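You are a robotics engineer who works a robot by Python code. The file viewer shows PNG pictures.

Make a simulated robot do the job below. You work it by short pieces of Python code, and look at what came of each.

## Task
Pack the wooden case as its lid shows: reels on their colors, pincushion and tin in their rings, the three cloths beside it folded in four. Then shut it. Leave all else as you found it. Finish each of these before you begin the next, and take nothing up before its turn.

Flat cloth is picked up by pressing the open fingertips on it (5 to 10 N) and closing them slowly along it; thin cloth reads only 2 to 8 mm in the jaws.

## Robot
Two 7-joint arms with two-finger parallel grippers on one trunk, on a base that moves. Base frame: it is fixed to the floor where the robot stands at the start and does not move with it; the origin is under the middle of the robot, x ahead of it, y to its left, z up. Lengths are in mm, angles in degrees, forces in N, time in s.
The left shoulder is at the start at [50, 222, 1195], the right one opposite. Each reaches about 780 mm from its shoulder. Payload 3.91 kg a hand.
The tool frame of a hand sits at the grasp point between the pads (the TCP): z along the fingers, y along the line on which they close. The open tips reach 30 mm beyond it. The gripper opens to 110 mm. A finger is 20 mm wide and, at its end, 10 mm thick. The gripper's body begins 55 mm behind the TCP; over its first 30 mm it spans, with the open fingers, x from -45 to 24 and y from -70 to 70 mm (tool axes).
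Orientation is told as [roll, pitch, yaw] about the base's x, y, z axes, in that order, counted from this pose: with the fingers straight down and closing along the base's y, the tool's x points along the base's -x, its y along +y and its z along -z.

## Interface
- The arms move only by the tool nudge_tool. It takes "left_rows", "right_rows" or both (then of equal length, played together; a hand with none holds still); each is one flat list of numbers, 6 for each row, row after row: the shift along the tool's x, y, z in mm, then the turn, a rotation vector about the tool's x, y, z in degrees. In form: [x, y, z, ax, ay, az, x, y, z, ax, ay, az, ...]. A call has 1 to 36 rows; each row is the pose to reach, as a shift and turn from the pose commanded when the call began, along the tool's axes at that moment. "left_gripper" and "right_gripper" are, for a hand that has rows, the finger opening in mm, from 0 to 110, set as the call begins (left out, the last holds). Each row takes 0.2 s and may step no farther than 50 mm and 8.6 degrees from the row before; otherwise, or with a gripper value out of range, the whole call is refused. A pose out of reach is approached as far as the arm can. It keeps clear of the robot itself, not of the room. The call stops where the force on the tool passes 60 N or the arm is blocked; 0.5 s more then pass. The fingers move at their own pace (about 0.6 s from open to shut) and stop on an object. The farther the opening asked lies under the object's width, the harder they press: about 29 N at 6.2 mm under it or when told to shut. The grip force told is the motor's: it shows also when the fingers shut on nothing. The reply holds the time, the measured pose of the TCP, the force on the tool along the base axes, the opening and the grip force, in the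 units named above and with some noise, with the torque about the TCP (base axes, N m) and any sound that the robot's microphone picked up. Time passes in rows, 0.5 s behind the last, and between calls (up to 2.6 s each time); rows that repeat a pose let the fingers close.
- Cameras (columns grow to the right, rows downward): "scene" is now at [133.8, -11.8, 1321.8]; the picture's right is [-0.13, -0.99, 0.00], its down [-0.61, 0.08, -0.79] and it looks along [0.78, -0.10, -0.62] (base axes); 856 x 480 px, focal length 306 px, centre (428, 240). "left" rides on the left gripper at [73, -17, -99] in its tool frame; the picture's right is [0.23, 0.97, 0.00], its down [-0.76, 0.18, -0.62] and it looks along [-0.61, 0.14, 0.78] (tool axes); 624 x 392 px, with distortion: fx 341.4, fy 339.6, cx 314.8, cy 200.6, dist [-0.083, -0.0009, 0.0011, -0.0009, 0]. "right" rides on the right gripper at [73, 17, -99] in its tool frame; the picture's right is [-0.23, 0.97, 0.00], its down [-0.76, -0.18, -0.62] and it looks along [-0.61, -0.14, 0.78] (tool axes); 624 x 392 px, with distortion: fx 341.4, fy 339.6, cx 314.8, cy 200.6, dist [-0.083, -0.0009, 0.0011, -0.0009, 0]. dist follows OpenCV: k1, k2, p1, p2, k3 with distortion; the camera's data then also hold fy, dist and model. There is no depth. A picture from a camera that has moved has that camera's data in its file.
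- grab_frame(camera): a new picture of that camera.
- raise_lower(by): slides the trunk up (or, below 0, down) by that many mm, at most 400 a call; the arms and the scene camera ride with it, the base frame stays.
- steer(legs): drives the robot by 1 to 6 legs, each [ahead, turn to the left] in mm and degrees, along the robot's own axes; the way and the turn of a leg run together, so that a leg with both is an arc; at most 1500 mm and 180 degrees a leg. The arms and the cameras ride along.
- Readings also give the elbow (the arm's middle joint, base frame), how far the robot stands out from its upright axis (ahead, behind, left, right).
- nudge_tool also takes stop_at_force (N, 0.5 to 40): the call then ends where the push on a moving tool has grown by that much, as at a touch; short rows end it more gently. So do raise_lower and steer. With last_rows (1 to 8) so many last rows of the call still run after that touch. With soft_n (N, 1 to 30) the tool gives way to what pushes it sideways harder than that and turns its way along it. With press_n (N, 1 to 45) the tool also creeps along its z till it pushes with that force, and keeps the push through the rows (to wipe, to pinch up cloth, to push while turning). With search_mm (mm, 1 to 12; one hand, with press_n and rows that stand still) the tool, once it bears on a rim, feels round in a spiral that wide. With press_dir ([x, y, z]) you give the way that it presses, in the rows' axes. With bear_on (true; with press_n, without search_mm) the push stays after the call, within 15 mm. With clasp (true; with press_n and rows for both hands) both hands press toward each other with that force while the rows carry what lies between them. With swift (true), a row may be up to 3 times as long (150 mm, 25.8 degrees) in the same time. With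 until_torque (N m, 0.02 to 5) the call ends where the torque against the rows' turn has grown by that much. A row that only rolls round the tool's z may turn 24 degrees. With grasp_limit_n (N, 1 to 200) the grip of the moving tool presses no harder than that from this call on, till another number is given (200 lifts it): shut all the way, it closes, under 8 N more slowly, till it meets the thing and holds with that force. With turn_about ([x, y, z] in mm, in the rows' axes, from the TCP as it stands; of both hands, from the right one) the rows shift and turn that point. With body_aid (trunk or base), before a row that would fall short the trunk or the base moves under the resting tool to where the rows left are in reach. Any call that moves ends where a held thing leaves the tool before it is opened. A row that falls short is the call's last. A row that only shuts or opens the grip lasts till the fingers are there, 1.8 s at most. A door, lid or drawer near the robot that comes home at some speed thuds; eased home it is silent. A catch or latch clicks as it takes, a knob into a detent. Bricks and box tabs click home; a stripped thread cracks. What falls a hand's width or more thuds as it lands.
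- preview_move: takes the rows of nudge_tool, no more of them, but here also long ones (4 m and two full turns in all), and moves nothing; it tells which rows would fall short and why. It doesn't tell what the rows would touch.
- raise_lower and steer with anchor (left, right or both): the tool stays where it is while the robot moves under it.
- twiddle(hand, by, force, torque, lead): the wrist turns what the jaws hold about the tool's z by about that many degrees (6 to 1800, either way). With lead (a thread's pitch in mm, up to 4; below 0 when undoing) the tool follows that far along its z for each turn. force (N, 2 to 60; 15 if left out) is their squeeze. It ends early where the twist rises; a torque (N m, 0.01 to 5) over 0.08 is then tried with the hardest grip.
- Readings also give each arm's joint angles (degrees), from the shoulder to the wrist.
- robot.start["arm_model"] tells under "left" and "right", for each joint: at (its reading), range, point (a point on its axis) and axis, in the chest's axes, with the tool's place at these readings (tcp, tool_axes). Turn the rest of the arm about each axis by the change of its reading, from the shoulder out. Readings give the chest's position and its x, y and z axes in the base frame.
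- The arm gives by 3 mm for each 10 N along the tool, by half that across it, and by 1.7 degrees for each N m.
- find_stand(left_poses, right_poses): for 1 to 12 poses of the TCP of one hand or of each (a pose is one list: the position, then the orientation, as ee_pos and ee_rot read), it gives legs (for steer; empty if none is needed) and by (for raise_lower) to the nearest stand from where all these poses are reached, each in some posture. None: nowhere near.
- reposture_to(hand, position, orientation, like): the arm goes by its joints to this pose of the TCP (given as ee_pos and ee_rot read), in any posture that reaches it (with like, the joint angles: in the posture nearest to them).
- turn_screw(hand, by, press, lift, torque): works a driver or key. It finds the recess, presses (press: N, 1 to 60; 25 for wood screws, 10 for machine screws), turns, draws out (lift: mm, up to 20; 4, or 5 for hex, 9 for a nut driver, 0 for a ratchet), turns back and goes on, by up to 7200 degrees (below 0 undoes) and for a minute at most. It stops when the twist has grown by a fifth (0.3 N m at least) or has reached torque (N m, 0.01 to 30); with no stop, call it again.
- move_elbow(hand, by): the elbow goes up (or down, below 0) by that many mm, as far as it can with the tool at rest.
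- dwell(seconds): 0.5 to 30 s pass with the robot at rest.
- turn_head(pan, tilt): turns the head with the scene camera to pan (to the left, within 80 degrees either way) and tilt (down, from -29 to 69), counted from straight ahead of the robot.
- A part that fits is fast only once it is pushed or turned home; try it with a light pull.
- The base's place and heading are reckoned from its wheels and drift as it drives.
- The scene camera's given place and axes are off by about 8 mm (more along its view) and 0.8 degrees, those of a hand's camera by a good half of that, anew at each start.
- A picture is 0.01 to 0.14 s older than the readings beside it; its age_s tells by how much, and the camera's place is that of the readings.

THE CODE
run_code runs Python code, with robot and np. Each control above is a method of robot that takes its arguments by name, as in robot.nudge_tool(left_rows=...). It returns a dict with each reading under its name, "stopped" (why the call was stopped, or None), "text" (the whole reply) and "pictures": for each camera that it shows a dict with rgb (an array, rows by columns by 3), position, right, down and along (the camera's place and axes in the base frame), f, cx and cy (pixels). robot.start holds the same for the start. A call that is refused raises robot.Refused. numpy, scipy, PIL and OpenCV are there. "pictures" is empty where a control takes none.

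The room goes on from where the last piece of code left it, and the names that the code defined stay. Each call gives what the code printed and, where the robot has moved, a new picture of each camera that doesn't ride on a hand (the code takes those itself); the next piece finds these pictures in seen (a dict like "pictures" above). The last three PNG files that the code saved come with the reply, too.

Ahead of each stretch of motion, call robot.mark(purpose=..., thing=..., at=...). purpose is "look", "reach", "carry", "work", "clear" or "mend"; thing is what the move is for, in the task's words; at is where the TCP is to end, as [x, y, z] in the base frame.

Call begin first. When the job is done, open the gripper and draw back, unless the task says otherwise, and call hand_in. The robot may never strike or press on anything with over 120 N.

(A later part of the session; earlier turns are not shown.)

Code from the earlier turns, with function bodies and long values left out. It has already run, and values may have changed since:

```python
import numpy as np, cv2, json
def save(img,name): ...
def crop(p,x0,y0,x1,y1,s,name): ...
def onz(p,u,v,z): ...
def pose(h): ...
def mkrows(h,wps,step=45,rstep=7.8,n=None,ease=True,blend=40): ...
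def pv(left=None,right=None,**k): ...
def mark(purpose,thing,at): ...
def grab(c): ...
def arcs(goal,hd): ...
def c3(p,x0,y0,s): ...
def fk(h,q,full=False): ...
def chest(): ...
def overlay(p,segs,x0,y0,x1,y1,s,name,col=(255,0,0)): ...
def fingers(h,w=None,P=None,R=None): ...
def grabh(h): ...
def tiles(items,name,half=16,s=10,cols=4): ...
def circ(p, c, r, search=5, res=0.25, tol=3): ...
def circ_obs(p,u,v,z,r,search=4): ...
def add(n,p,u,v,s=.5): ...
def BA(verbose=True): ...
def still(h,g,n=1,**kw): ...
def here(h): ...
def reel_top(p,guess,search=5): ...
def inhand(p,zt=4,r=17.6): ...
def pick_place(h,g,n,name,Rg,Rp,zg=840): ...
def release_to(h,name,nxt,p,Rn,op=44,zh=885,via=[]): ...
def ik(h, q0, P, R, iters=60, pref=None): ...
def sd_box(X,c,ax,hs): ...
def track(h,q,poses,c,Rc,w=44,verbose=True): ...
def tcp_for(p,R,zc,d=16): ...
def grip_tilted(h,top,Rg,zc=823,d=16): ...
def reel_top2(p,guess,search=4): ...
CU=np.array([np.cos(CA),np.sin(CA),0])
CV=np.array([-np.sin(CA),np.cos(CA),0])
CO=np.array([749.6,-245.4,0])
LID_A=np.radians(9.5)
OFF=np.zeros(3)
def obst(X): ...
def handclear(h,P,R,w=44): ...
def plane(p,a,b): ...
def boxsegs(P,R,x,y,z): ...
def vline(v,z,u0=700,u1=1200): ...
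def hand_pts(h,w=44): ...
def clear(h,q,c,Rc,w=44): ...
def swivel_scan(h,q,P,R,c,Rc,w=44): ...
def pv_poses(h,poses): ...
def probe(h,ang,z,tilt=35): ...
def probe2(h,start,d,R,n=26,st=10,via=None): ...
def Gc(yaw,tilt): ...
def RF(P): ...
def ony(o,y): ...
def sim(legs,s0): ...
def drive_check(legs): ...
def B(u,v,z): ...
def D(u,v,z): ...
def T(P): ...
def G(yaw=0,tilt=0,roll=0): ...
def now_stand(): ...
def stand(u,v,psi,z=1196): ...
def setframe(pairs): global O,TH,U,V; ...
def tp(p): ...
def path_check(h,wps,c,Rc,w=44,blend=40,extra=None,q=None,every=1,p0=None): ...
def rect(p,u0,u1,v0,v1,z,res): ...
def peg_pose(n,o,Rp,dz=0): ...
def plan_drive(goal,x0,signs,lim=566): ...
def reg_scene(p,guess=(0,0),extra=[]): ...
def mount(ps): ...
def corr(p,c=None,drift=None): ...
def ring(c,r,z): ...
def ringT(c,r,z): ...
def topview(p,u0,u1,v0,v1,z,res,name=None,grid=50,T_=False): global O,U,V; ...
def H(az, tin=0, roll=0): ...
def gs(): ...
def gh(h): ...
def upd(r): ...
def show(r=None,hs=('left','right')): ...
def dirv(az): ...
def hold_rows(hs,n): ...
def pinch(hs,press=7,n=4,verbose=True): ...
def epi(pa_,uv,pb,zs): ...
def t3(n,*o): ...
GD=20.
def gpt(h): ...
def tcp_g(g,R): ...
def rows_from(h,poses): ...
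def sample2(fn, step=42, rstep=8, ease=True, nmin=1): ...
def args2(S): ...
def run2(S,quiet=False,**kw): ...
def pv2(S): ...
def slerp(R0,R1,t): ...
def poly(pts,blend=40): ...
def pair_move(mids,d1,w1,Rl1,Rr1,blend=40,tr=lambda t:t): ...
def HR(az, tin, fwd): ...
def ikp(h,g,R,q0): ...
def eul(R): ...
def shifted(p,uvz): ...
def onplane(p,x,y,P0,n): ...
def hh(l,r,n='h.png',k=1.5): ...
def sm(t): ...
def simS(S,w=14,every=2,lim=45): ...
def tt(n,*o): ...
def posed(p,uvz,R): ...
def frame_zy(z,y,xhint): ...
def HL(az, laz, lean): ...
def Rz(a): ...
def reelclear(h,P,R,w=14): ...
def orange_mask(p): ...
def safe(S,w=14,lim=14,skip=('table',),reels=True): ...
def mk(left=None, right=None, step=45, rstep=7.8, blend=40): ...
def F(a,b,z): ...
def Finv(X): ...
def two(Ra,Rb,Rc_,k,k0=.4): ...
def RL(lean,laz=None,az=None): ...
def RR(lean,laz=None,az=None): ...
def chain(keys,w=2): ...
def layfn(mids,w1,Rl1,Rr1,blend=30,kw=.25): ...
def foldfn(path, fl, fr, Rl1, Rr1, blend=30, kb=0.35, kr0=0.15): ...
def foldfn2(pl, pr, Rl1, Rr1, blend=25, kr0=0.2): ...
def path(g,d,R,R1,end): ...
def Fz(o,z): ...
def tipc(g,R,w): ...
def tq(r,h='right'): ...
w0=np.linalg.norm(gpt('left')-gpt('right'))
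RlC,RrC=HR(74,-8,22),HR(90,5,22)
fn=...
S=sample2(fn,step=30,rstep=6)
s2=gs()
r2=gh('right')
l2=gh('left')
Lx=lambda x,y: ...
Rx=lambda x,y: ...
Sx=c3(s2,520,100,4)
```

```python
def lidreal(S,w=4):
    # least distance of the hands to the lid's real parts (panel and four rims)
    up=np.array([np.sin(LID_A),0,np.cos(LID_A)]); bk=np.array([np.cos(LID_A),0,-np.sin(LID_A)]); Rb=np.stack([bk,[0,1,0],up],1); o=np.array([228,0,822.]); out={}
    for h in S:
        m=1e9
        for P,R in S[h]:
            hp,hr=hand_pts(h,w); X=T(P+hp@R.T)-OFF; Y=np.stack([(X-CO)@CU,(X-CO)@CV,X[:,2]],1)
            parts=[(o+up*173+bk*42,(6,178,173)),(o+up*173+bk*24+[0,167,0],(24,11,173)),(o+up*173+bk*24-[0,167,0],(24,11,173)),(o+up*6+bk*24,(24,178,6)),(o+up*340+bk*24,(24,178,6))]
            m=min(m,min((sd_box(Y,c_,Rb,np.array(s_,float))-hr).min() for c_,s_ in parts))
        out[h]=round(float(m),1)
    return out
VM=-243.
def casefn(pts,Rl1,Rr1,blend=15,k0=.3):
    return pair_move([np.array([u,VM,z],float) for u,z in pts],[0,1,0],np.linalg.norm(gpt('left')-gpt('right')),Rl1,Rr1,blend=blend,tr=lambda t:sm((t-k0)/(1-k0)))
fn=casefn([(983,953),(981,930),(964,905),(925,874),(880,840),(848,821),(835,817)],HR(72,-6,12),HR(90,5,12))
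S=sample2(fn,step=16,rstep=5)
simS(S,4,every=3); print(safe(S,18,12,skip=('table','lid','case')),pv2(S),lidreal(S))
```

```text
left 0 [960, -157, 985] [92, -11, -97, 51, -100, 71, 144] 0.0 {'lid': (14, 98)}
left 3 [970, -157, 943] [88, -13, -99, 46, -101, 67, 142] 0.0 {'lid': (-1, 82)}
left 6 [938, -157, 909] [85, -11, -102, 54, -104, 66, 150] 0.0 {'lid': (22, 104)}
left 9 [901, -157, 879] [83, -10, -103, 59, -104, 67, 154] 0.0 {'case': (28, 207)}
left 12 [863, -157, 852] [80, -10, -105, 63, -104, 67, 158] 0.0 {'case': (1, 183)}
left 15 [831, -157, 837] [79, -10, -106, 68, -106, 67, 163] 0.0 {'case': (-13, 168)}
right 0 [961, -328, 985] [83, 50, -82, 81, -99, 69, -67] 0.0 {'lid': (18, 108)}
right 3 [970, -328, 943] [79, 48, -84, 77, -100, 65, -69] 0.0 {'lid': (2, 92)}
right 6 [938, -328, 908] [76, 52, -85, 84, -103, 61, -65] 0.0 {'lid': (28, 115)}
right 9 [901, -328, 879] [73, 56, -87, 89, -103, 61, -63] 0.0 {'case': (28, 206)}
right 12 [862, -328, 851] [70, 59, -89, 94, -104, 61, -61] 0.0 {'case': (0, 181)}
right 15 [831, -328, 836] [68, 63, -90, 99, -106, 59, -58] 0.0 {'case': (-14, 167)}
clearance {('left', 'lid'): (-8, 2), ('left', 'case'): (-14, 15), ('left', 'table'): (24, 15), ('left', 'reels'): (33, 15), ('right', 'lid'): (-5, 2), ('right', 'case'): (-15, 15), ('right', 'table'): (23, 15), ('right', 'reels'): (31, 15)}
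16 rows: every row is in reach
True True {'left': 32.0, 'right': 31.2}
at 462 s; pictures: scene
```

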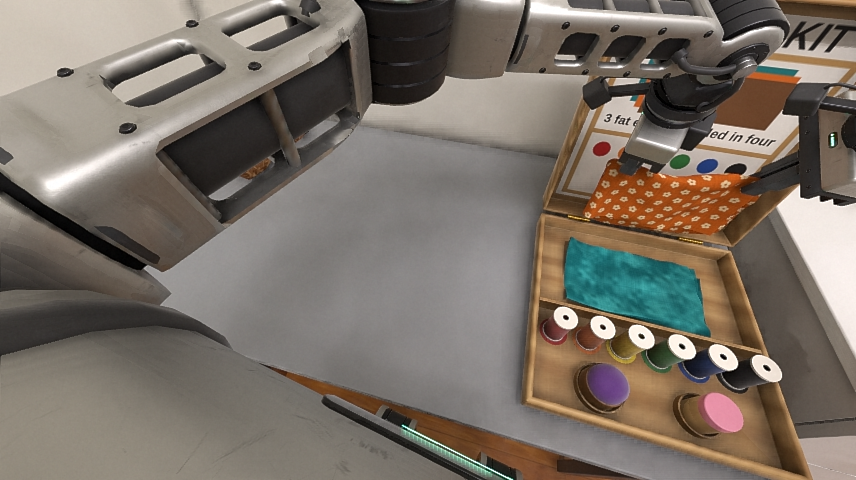

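```python
SS=S
mark('carry','orange cloth',SS['right'][-1][0])
run2({h:SS[h][:8] for h in SS})
s2=gs(); r2=gh('right'); l2=gh('left'); hh(l2,r2)
crop(s2,520,130,800,360,4,'sc.png')
```

```text
left uvz [ 926.  -156.5  898.9] F [ 2.3  1.8 -0.9] w 3.8 g 15.8 elb [ 774.  134. 1140.] q [84, -10, -102, 56, -104, 66, 152]
right uvz [ 925.7 -328.5  899. ] F [ 1.7  0.9 -0.3] w 2.6 g 13.6 elb [ 595. -449. 1122.] q [74, 54, -85, 86, -103, 62, -64]
t 464.5 chest z 1172.7
at 464 s; pictures: scene, h.png, sc.png
```

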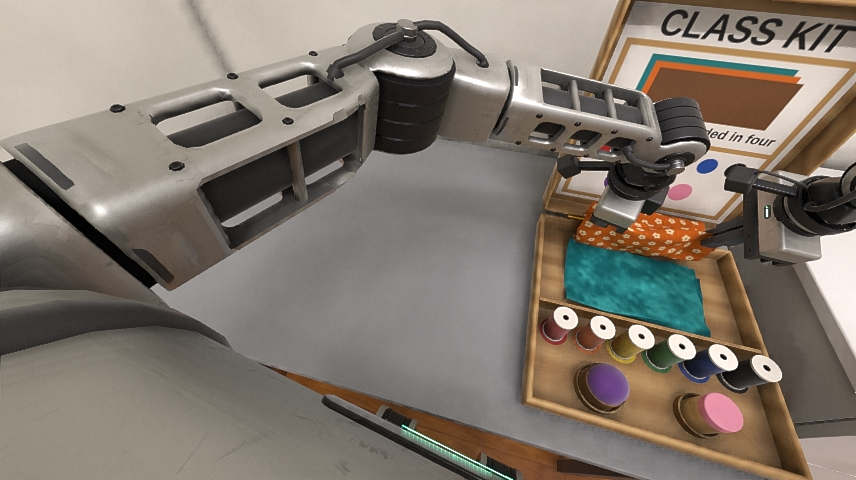

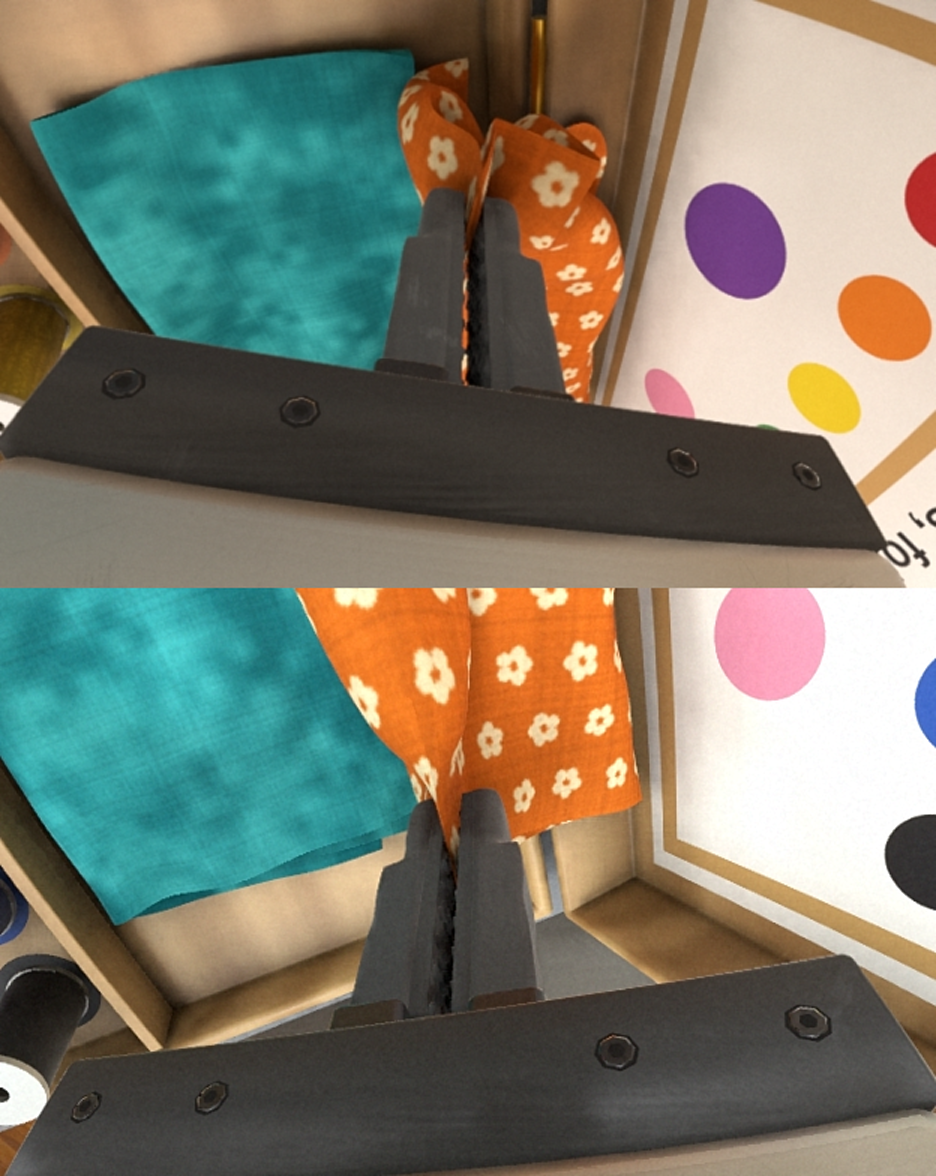

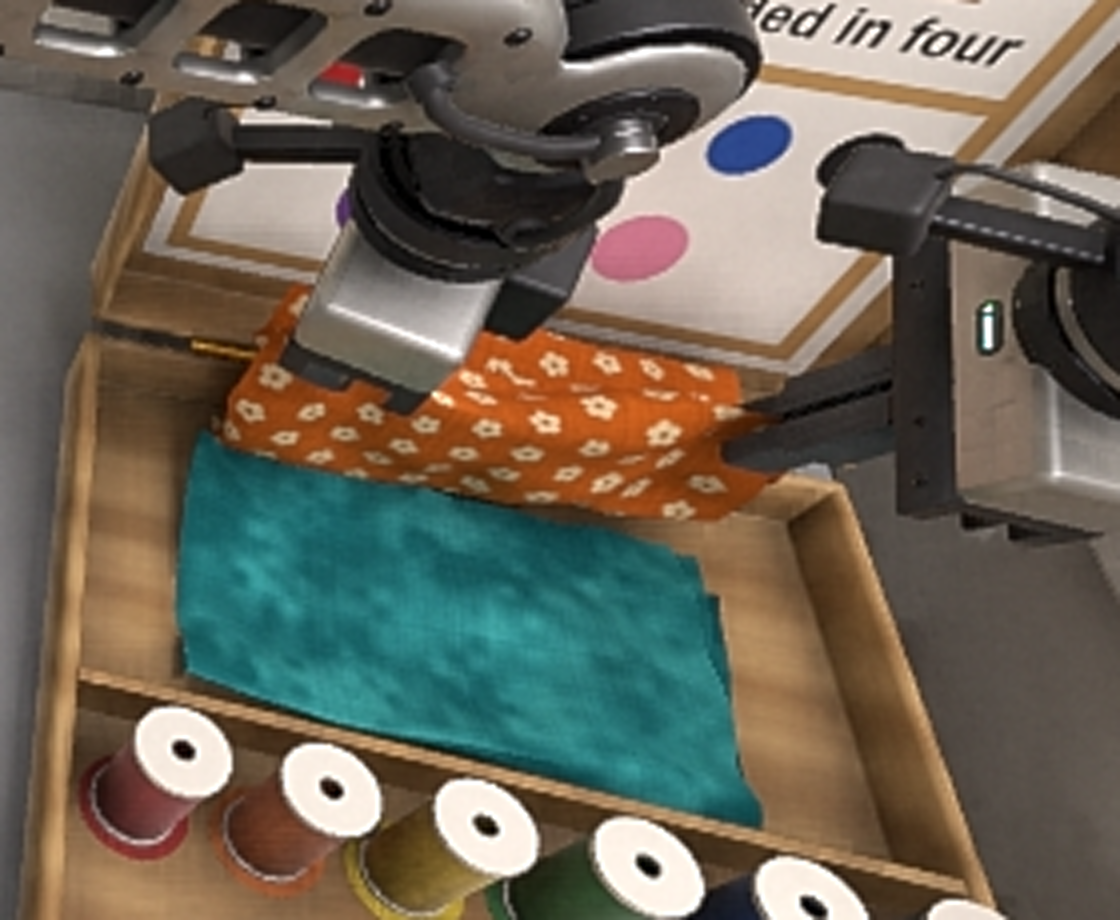

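```python
run2({h:SS[h][8:] for h in SS})
s2=gs(); r2=gh('right'); l2=gh('left'); hh(l2,r2)
crop(s2,520,160,800,380,4,'sc.png')
```

```text
left uvz [ 831.5 -156.8  836.5] F [ 2.1  1.1 -0.2] w 3.8 g 16.1 elb [ 770.  136. 1113.] q [79, -10, -107, 69, -106, 66, 163]
right uvz [ 831.7 -329.5  836.4] F [ 1.6 -0.4  0.7] w 2.9 g 14.3 elb [ 549. -471. 1115.] q [68, 63, -91, 99, -106, 59, -58]
t 467.1 chest z 1172.4
at 467 s; pictures: scene, h.png, sc.png
```

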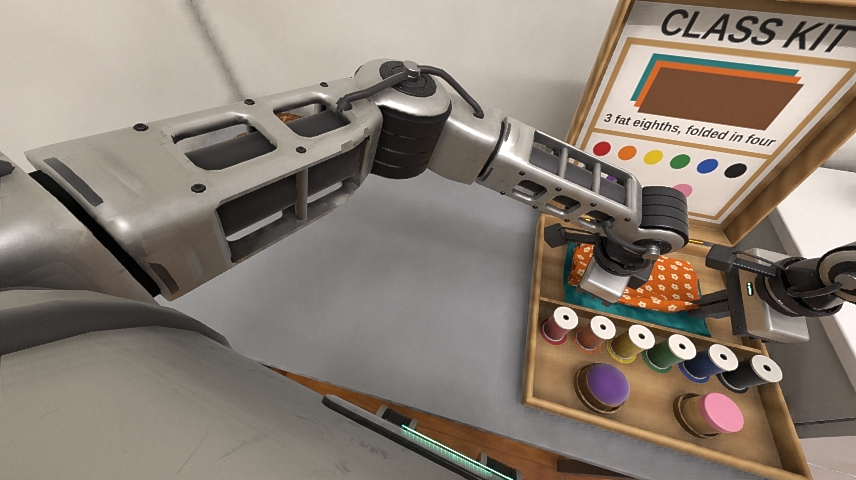

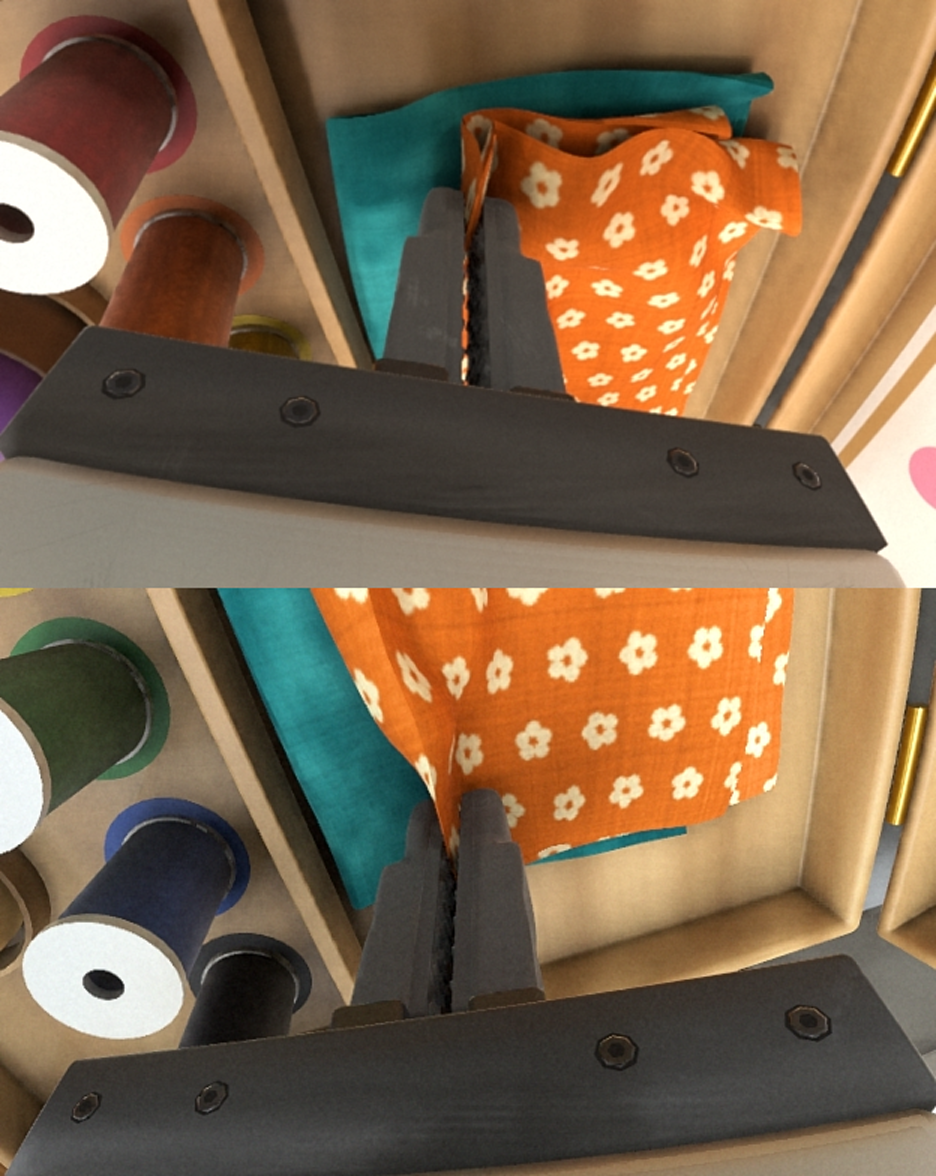

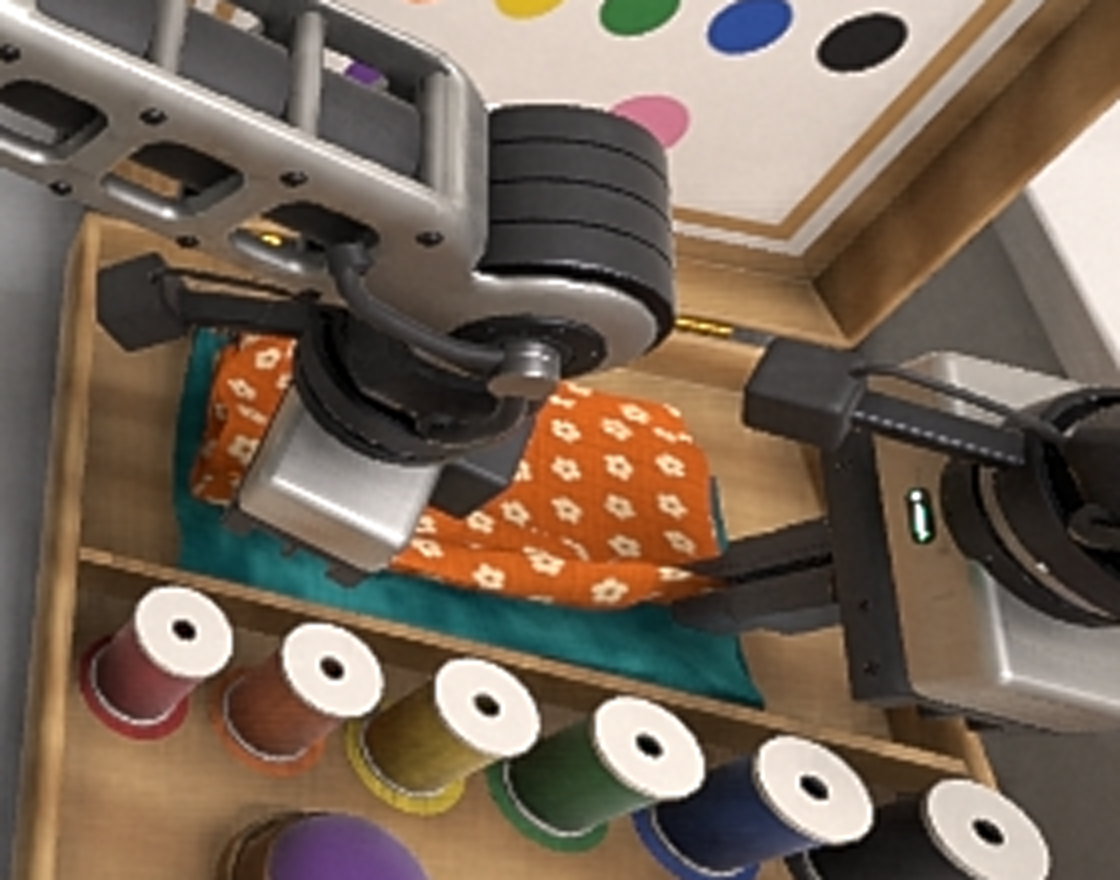

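```python
gl,gr=gpt('left'),gpt('right'); Rl,Rr=pose('left')[1],pose('right')[1]
offs=[(0,0),(0,0),(-5,2),(-11,6),(-16,12),(-20,21),(-21,35),(-20,55),(-17,78),(-13,98),(-10,110)]
S={'left':[(tcp_g(gl+[du,0,dz],Rl),Rl) for du,dz in offs],'right':[(tcp_g(gr+[du,0,dz],Rr),Rr) for du,dz in offs]}
if safe(S,18,12,skip=('table','case')) and pv2(S):
    mark('clear','orange cloth',S['right'][-1][0])
    run2(S,left_gripper=18.,right_gripper=18.)
    s2=gs(); r2=gh('right'); l2=gh('left'); hh(l2,r2)
    crop(s2,520,160,800,380,4,'sc.png')
```

```text
clearance {('left', 'case'): (-15, 0), ('left', 'table'): (23, 0), ('left', 'reels'): (18, 5), ('right', 'case'): (-15, 0), ('right', 'table'): (23, 0), ('right', 'reels'): (20, 5)}
11 rows: every row is in reach
left uvz [ 821.8 -157.7  946.8] F [-0.6  1.3 -1.2] w 17.6 g 0.1 elb [ 781.  147. 1172.] q [90, -8, -98, 78, -98, 77, 165]
right uvz [ 821.3 -329.3  946.7] F [ 1.6  0.2 -0.8] w 17.9 g 0.1 elb [ 528. -483. 1148.] q [78, 69, -83, 109, -98, 74, -58]
t 470.7 chest z 1172.3
at 471 s; pictures: scene, h.png, sc.png
```

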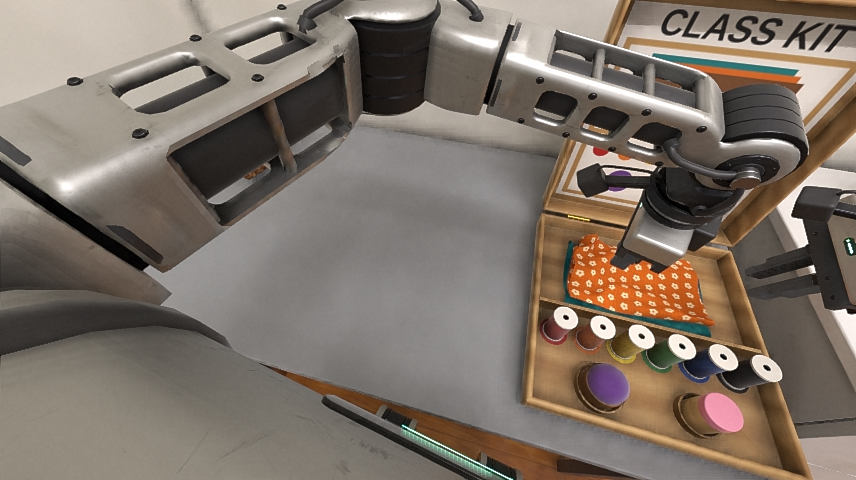

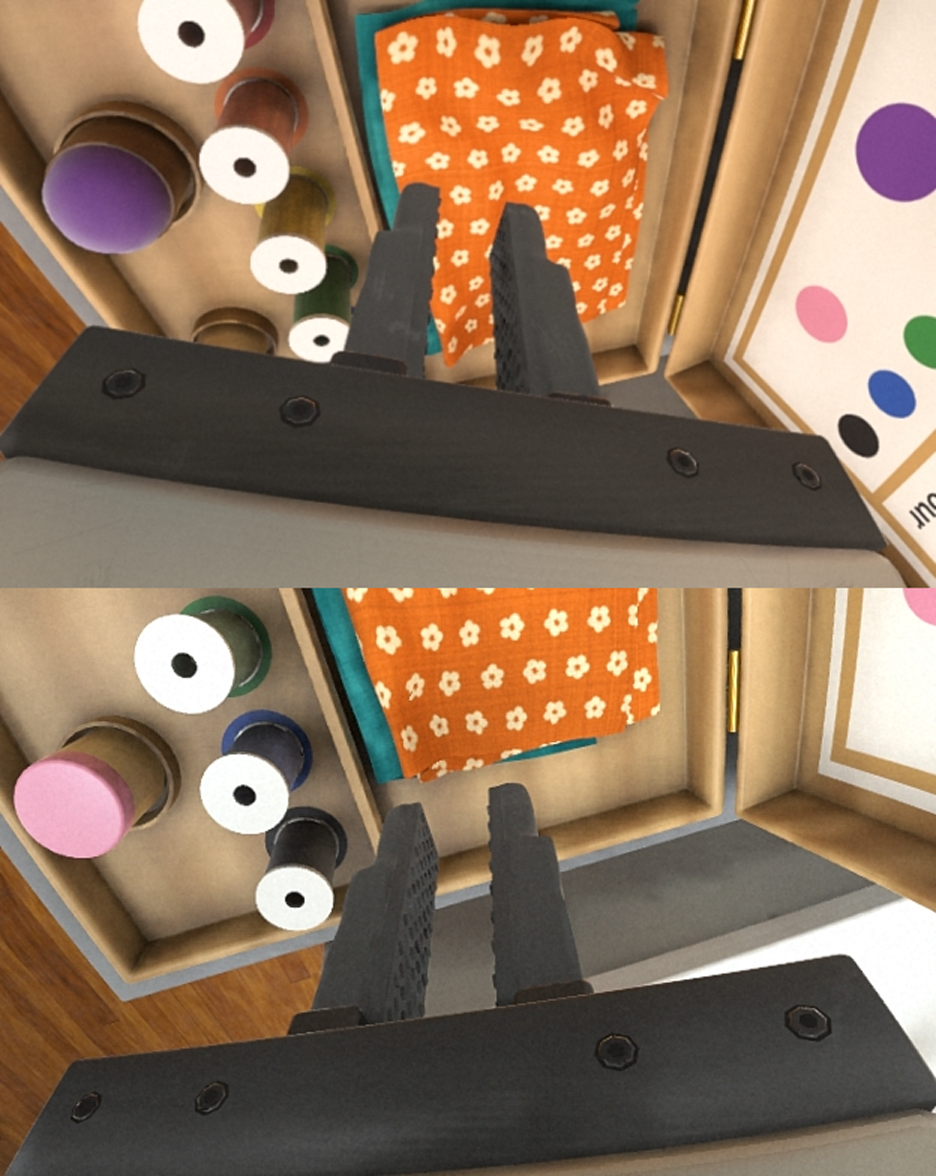

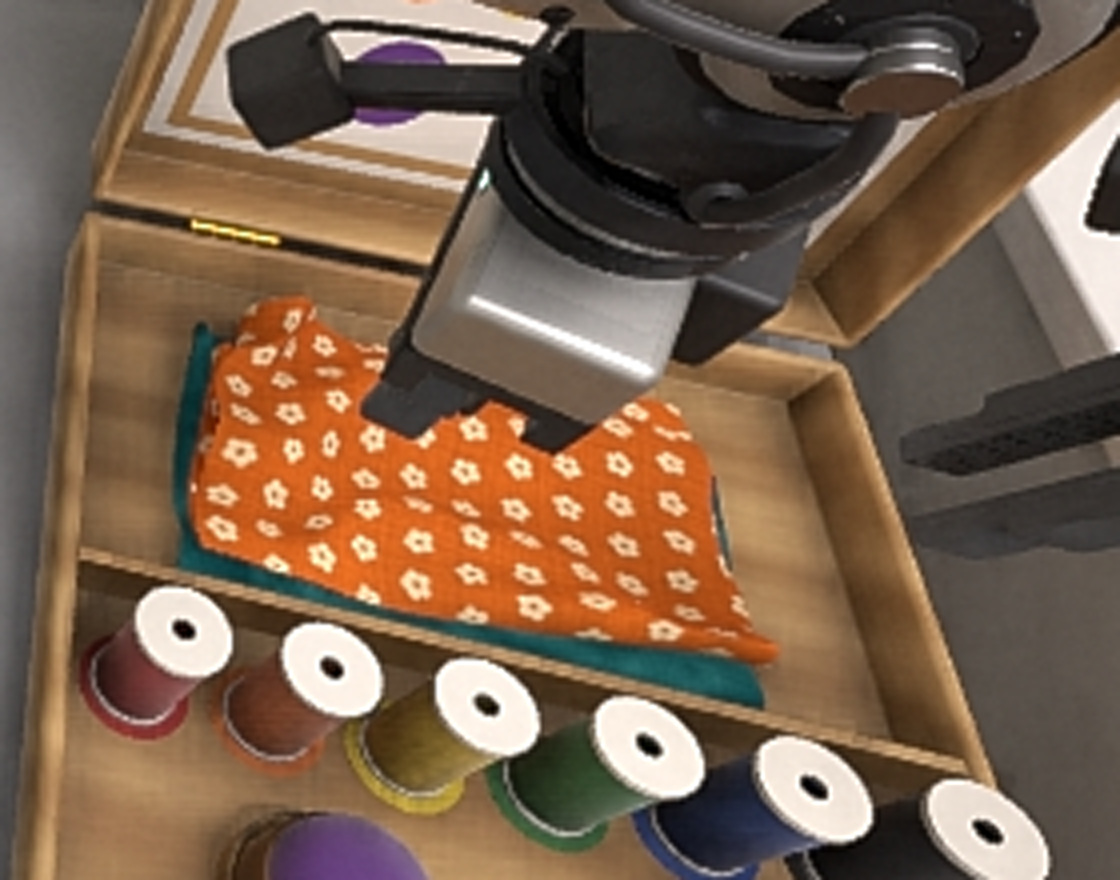

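```python
s2=gs(); r2=gh('right'); l2=gh('left')
Lx=lambda x,y:(l2,(x+.5)/1.5-.5,(y+.5)/1.5-.5); Rx=lambda x,y:(r2,(x+.5)/1.5-.5,(y-588+.5)/1.5-.5); Sx=c3(s2,520,160,4)
tt('FL',Lx(376,30),Sx(197,535)); tt('BL top',Lx(663,37),Sx(243,312)); tt('BR inner',Rx(660,712),Sx(676,404),Lx(622,307)); tt('FR',Rx(403,778),Sx(778,652),Lx(449,366))
print('BL bottom',T(onz(*Lx(617,13),808)),'BR outer',T(onz(*Rx(625,727),800)))
crop(l2,220,0,470,120,5,'lc.png'); crop(r2,220,20,470,140,5,'rc.png')
```

```text
FL [ 810.4 -125.1  819.7] [1.7, 1.7]
BL top [ 931.6 -145.3  821.1] [0.7, 0.7]
BR inner [ 954.5 -356.6  784.4] [2.6, 3.8, 4.9]
FR [ 811.7 -340.1  819.8] [4.8, 3.8, 2.0]
BL bottom [ 915.  -137.3  808. ] BR outer [ 927.7 -356.5  800. ]
at 471 s; pictures: lc.png, rc.png
```

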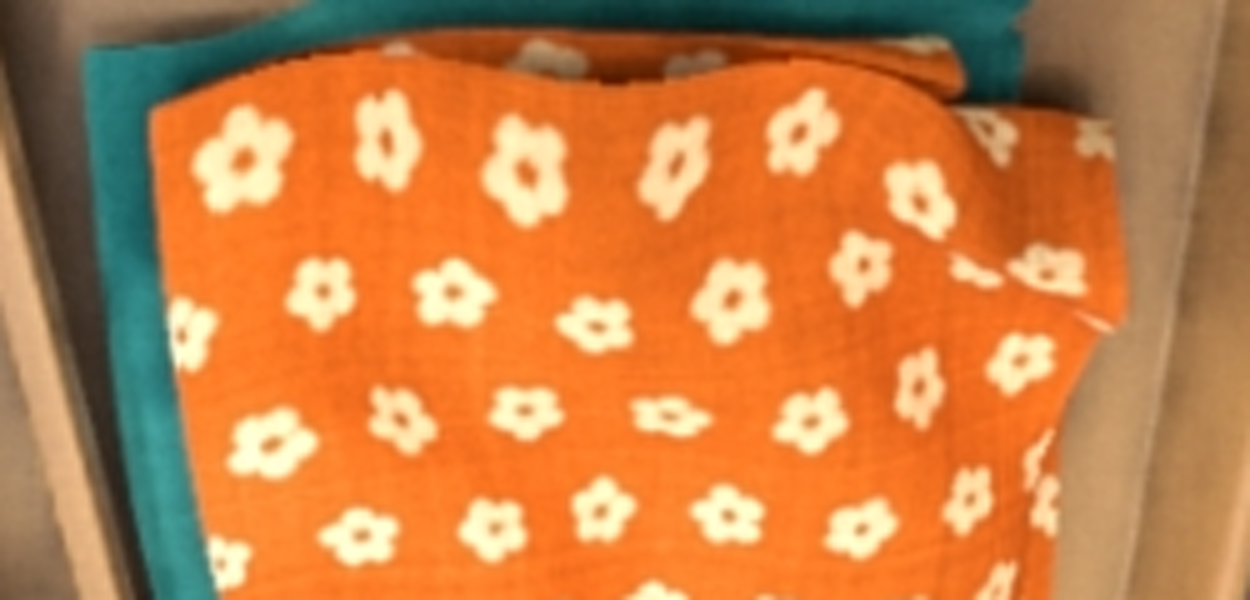

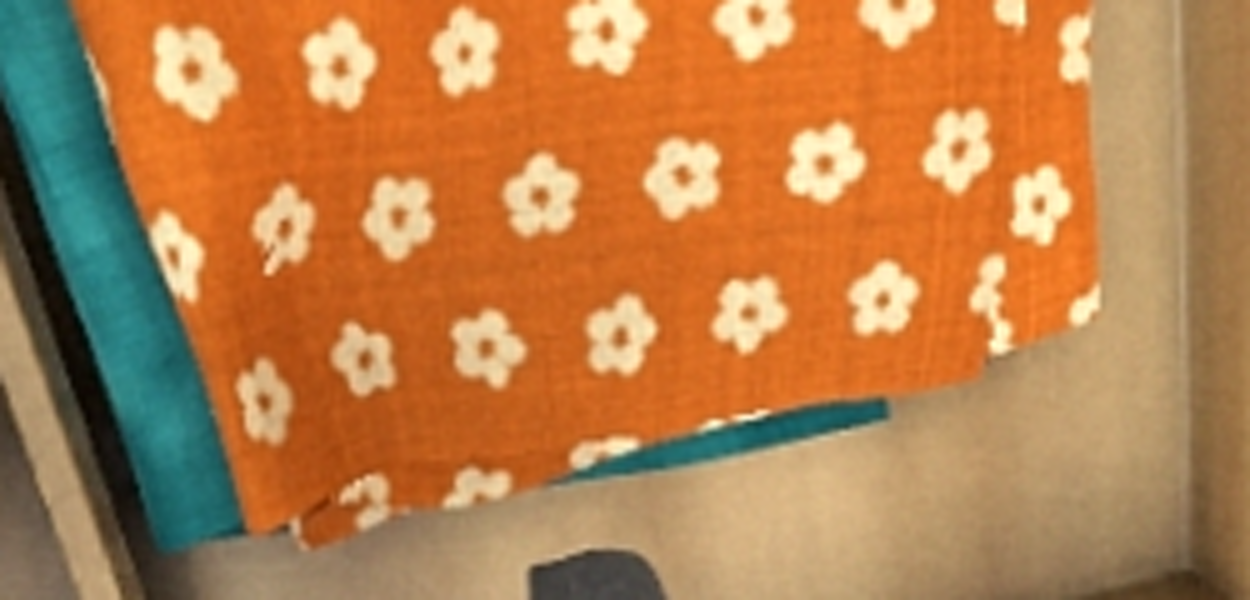

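```python
for n,xy,z in(('corner',(221,180),785),('near',(252,180),785),('left',(219,158),800),('farL',(266,114),815),('farR',(309,127),800)): print(n,T(onz(s2,*xy,z)).round())
c,Rc=chest(); print(T(c))
q0=np.array([60,50,-90,80,-90,60,40.])
for az,laz,lean in[(30,35,30),(40,40,35),(40,40,45),(60,40,35),(0,40,35)]:
    for g in[(950,620,790),(930,590,900)]:
        q,e,el,cl=ikp('left',g,HL(az,laz,lean),q0); print(az,laz,lean,g,q.round().astype(int).tolist(),round(e,1),el.round(),cl)
```

```text
corner [928. 637. 785.]
near [946. 568. 785.]
left [980. 672. 800.]
farL [1153.  646.  815.]
farR [1148.  523.  800.]
[ 419.8   28.1 1172.3]
30 35 30 (950, 620, 790) [59, 74, -92, 61, -106, 34, 40] 0.0 [ 621.  509. 1120.] {}
30 35 30 (930, 590, 900) [71, 88, -88, 85, -113, 52, 46] 0.0 [ 567.  532. 1163.] {}
40 40 35 (950, 620, 790) [59, 74, -93, 66, -122, 33, 66] 0.0 [ 618.  510. 1120.] {}
40 40 35 (930, 590, 900) [70, 88, -89, 89, -123, 52, 65] 0.0 [ 564.  533. 1163.] {}
40 40 45 (950, 620, 790) [54, 76, -93, 71, -150, 32, 93] 0.0 [ 610.  513. 1117.] {}
40 40 45 (930, 590, 900) [68, 90, -91, 95, -142, 48, 82] 0.0 [ 555.  535. 1164.] {}
60 40 35 (950, 620, 790) [57, 74, -91, 66, -123, 34, 85] 0.0 [ 617.  510. 1118.] {}
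60 40 35 (930, 590, 900) [68, 88, -87, 89, -124, 52, 85] 0.0 [ 564.  533. 1162.] {}
0 40 35 (950, 620, 790) [61, 74, -97, 66, -122, 33, 26] 0.0 [ 620.  510. 1122.] {}
0 40 35 (930, 590, 900) [74, 88, -92, 89, -123, 52, 25] 0.0 [ 565.  533. 1163.] {}
at 471 s; pictures: none, as the robot has not moved
```

```python
Rh=HL(35,35,24); R0=pose('left')[1]
S=mk(left=[(B(815,-60,985),slerp(R0,Rh,.15)),(B(850,330,985),slerp(R0,Rh,.65)),(tcp_g((940,615,905),Rh),Rh)],step=45,blend=80)
if safe(S,30,18) and pv2(S):
    mark('reach','brown cloth',B(928,637,800))
    run2(S,left_gripper=30.)
    s2=gs(); l2=gh('left'); save(cv2.resize(l2['rgb'],None,fx=2,fy=2,interpolation=cv2.INTER_CUBIC),'l.png')
    crop(s2,190,90,330,200,8,'sc.png')
```

```text
clearance {}
19 rows: every row is in reach
left uvz [930.2 610.6 920.6] F [ 1.6  1.1 -2.1] w 29.8 g 0.1 elb [ 592.  525. 1172.] q [94, 83, -112, 72, -98, 54, 37]
t 475.0 chest z 1174.4
at 475 s; pictures: scene, l.png, sc.png
```

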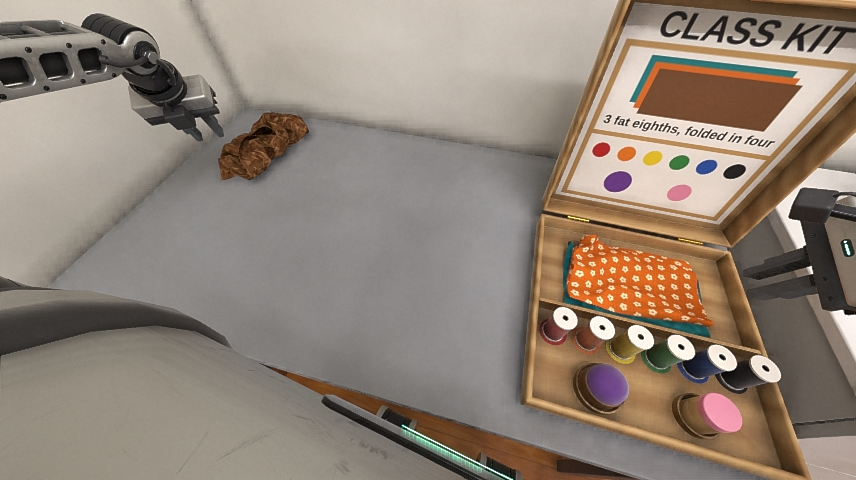

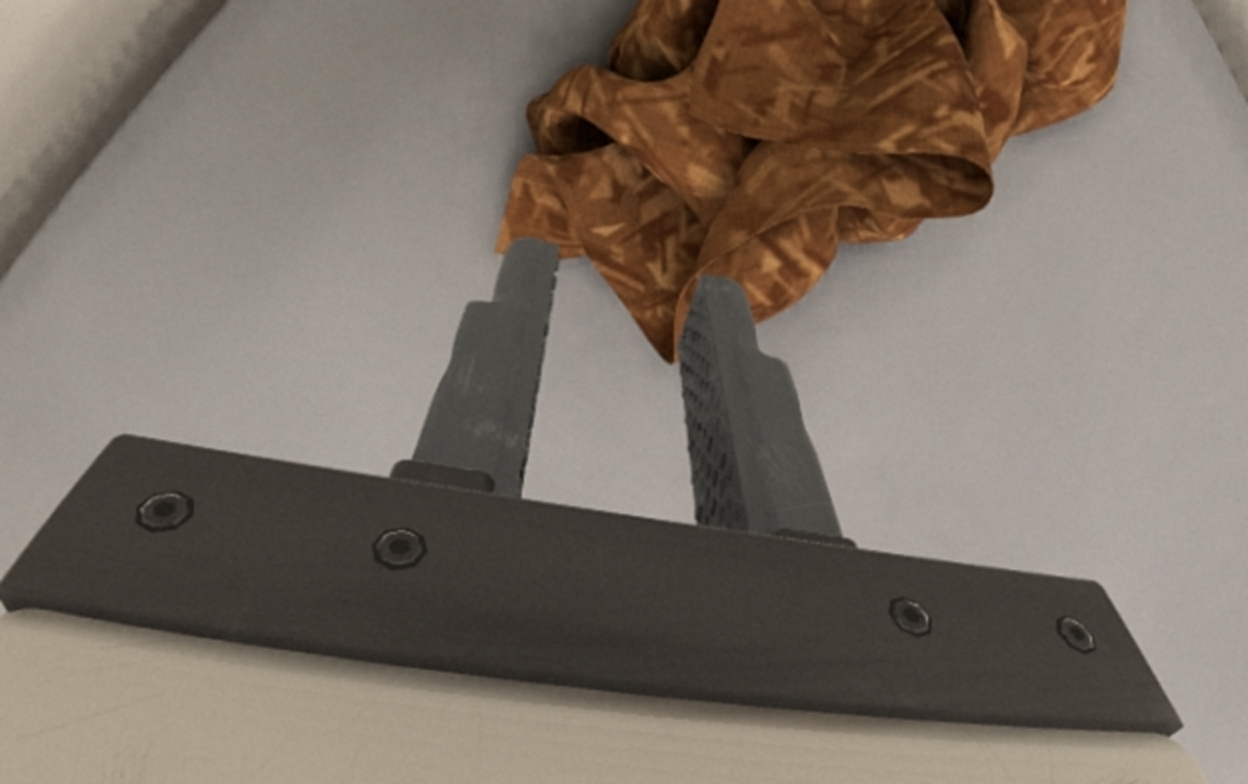

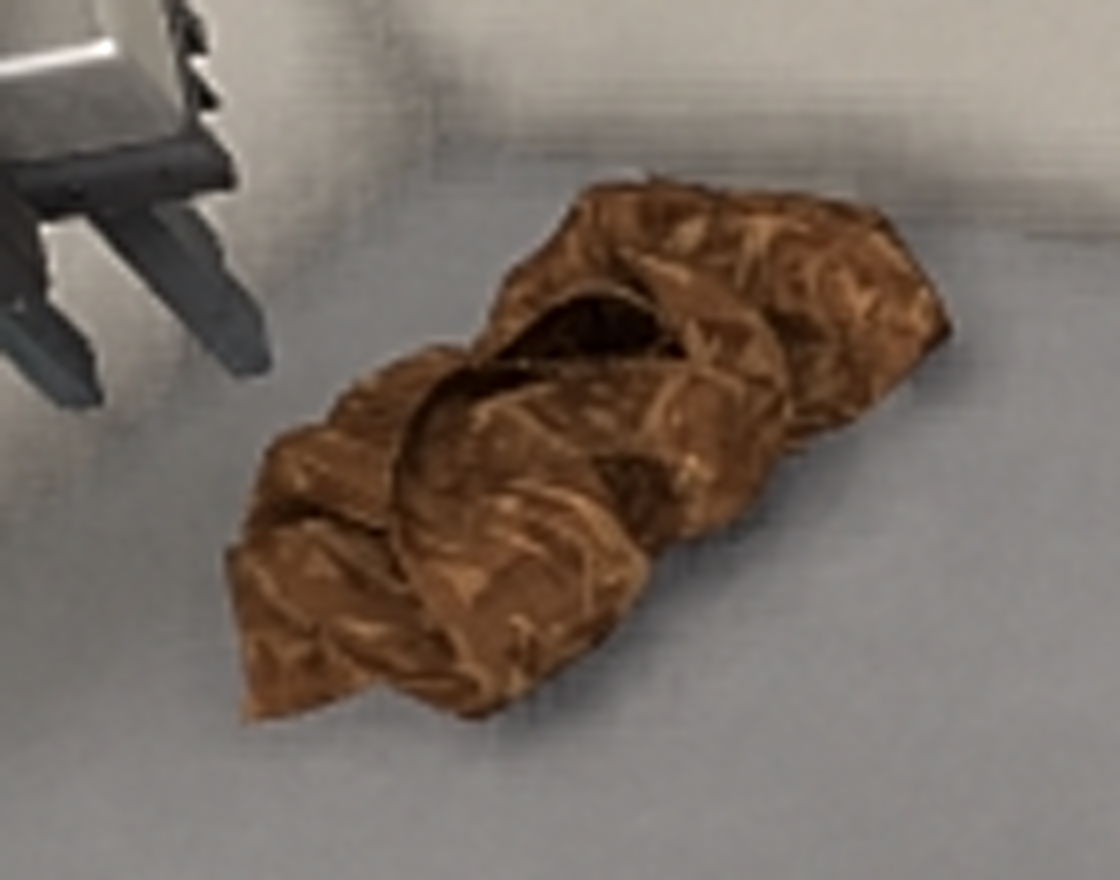

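```python
ims=[gh('left') for i in range(4)]; l2=dict(ims[0]); l2['rgb']=np.mean([i['rgb'] for i in ims],0).astype(np.uint8)
ims=[gs() for i in range(4)]; s2=dict(ims[0]); s2['rgb']=np.mean([i['rgb'] for i in ims],0).astype(np.uint8)
def bright(im,g=.7): return (255*(im/255.)**g).astype(np.uint8)
crop(bright(l2['rgb']),230,0,400,190,6,'lc.png')
crop(bright(s2['rgb']),210,135,275,190,16,'sc.png')
Lx=c3(l2,0,0,2); Sx=c3(s2,190,90,8)
tt('corner',Lx(496,252),Sx(245,720)); tt('e1',Lx(523,155),Sx(227,552)); tt('e2',Lx(585,255),Sx(375,680)); tt('p',Lx(672,363),Sx(480,715))
print(T(onz(*Lx(496,252),781)),T(onz(*Sx(245,720),781)))
```

```text
corner [922.7 645.2 787.4] [7.9, 7.9]
e1 [955.  658.  818.3] [10.3, 10.3]
e2 [946.6 621.5 785.1] [9.5, 9.5]
p [939.1 573.  791.3] [5.1, 5.1]
[915.8 650.2 781. ] [933.5 647.3 781. ]
at 475 s; pictures: lc.png, sc.png
```

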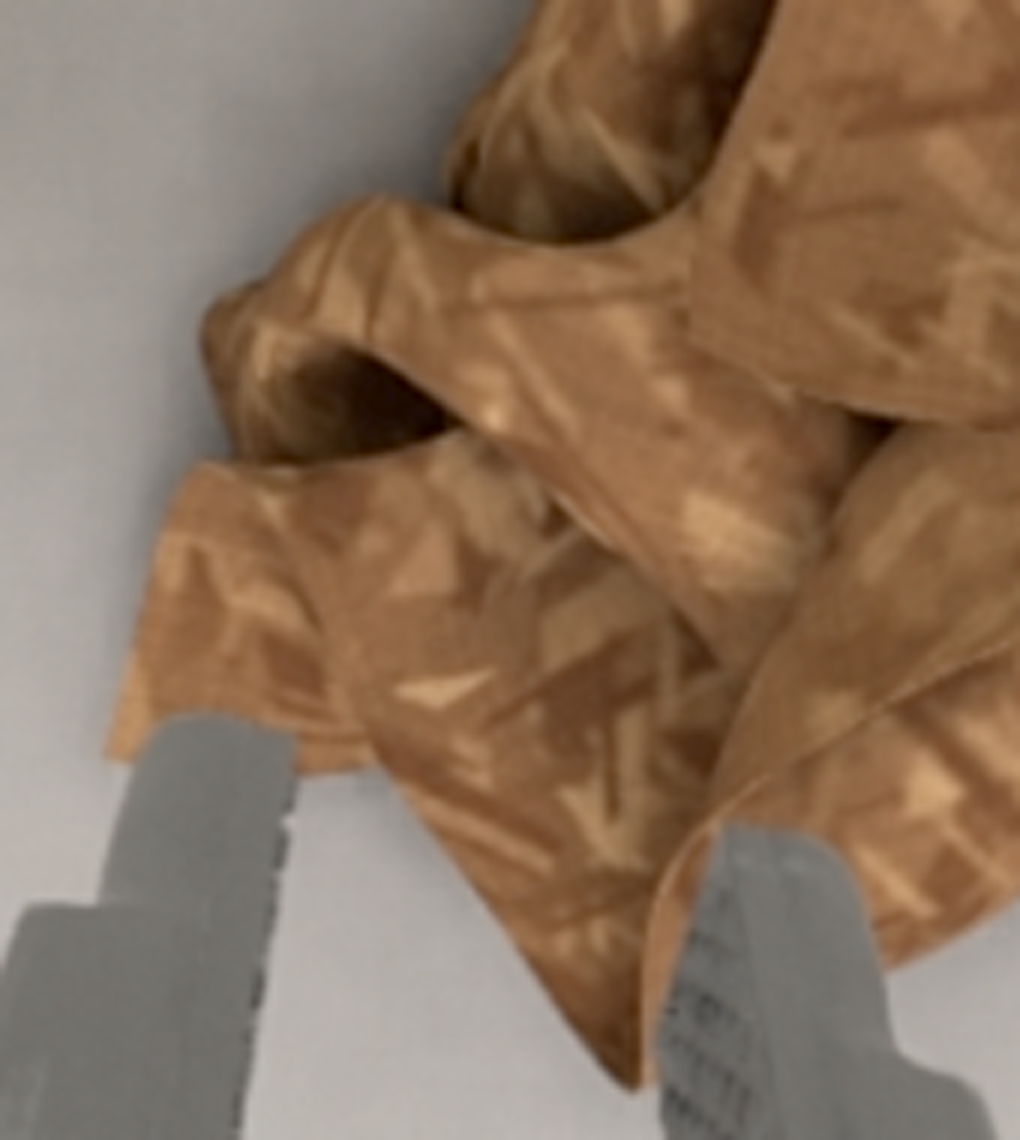

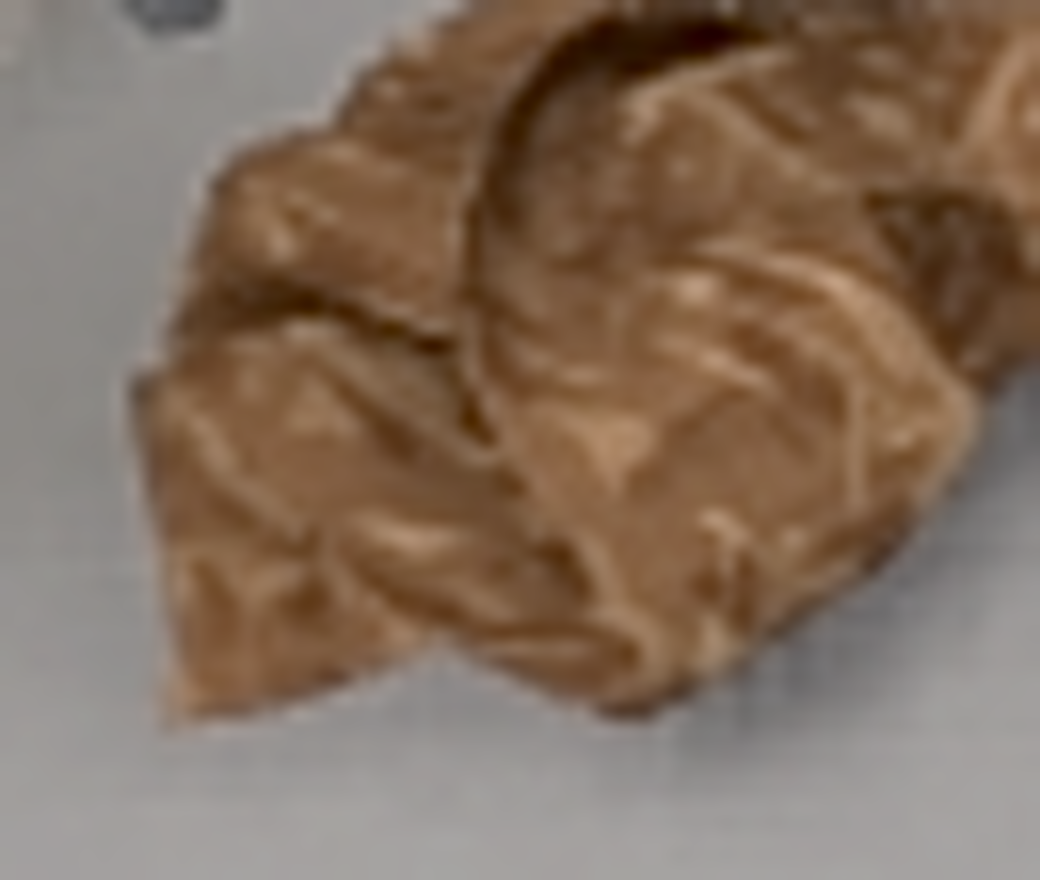

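```python
la=l2; LA=c3(la,230,0,6)
for n,xy,z in(('C',(103,760),783),('e2',(375,762),783),('e1',(190,465),800),('e1mid',(150,600),790)): print(n,T(onz(*LA(*xy),z)).round(1))
Rg=HL(78,78,20)
S=mk(left=[(tcp_g((922,632,848),Rg),Rg)],step=30,rstep=7)
simS(S,26,every=3)
if safe(S,30,18) and pv2(S):
    mark('reach','brown cloth',B(925,645,810))
    run2(S,left_gripper=28.)
    ims=[gh('left') for i in range(4)]; lb=dict(ims[0]); lb['rgb']=np.mean([i['rgb'] for i in ims],0).astype(np.uint8)
    save(cv2.resize(bright(lb['rgb']),None,fx=2,fy=2,interpolation=cv2.INTER_CUBIC),'l.png')
```

```text
C [915.2 650.3 783. ]
e2 [939.1 627.3 783. ]
e1 [947.2 666.1 800. ]
e1mid [933.2 659.4 790. ]
left 0 [929, 612, 916] [94, 82, -112, 71, -99, 54, 41] 0.0 {}
left 3 [925, 618, 892] [91, 77, -114, 66, -100, 57, 62] 0.0 {}
left 6 [921, 624, 870] [87, 71, -115, 58, -97, 60, 77] 0.0 {}
left 7 [921, 625, 867] [86, 70, -115, 56, -96, 60, 78] 0.0 {}
clearance {}
8 rows: every row is in reach
left uvz [921.  625.  866.4] F [ 0.5 -0.1 -0.3] w 29.8 g 0.1 elb [ 649.  499. 1160.] q [87, 70, -117, 57, -96, 59, 79]
t 476.9 chest z 1174.6
at 477 s; pictures: scene, l.png
```

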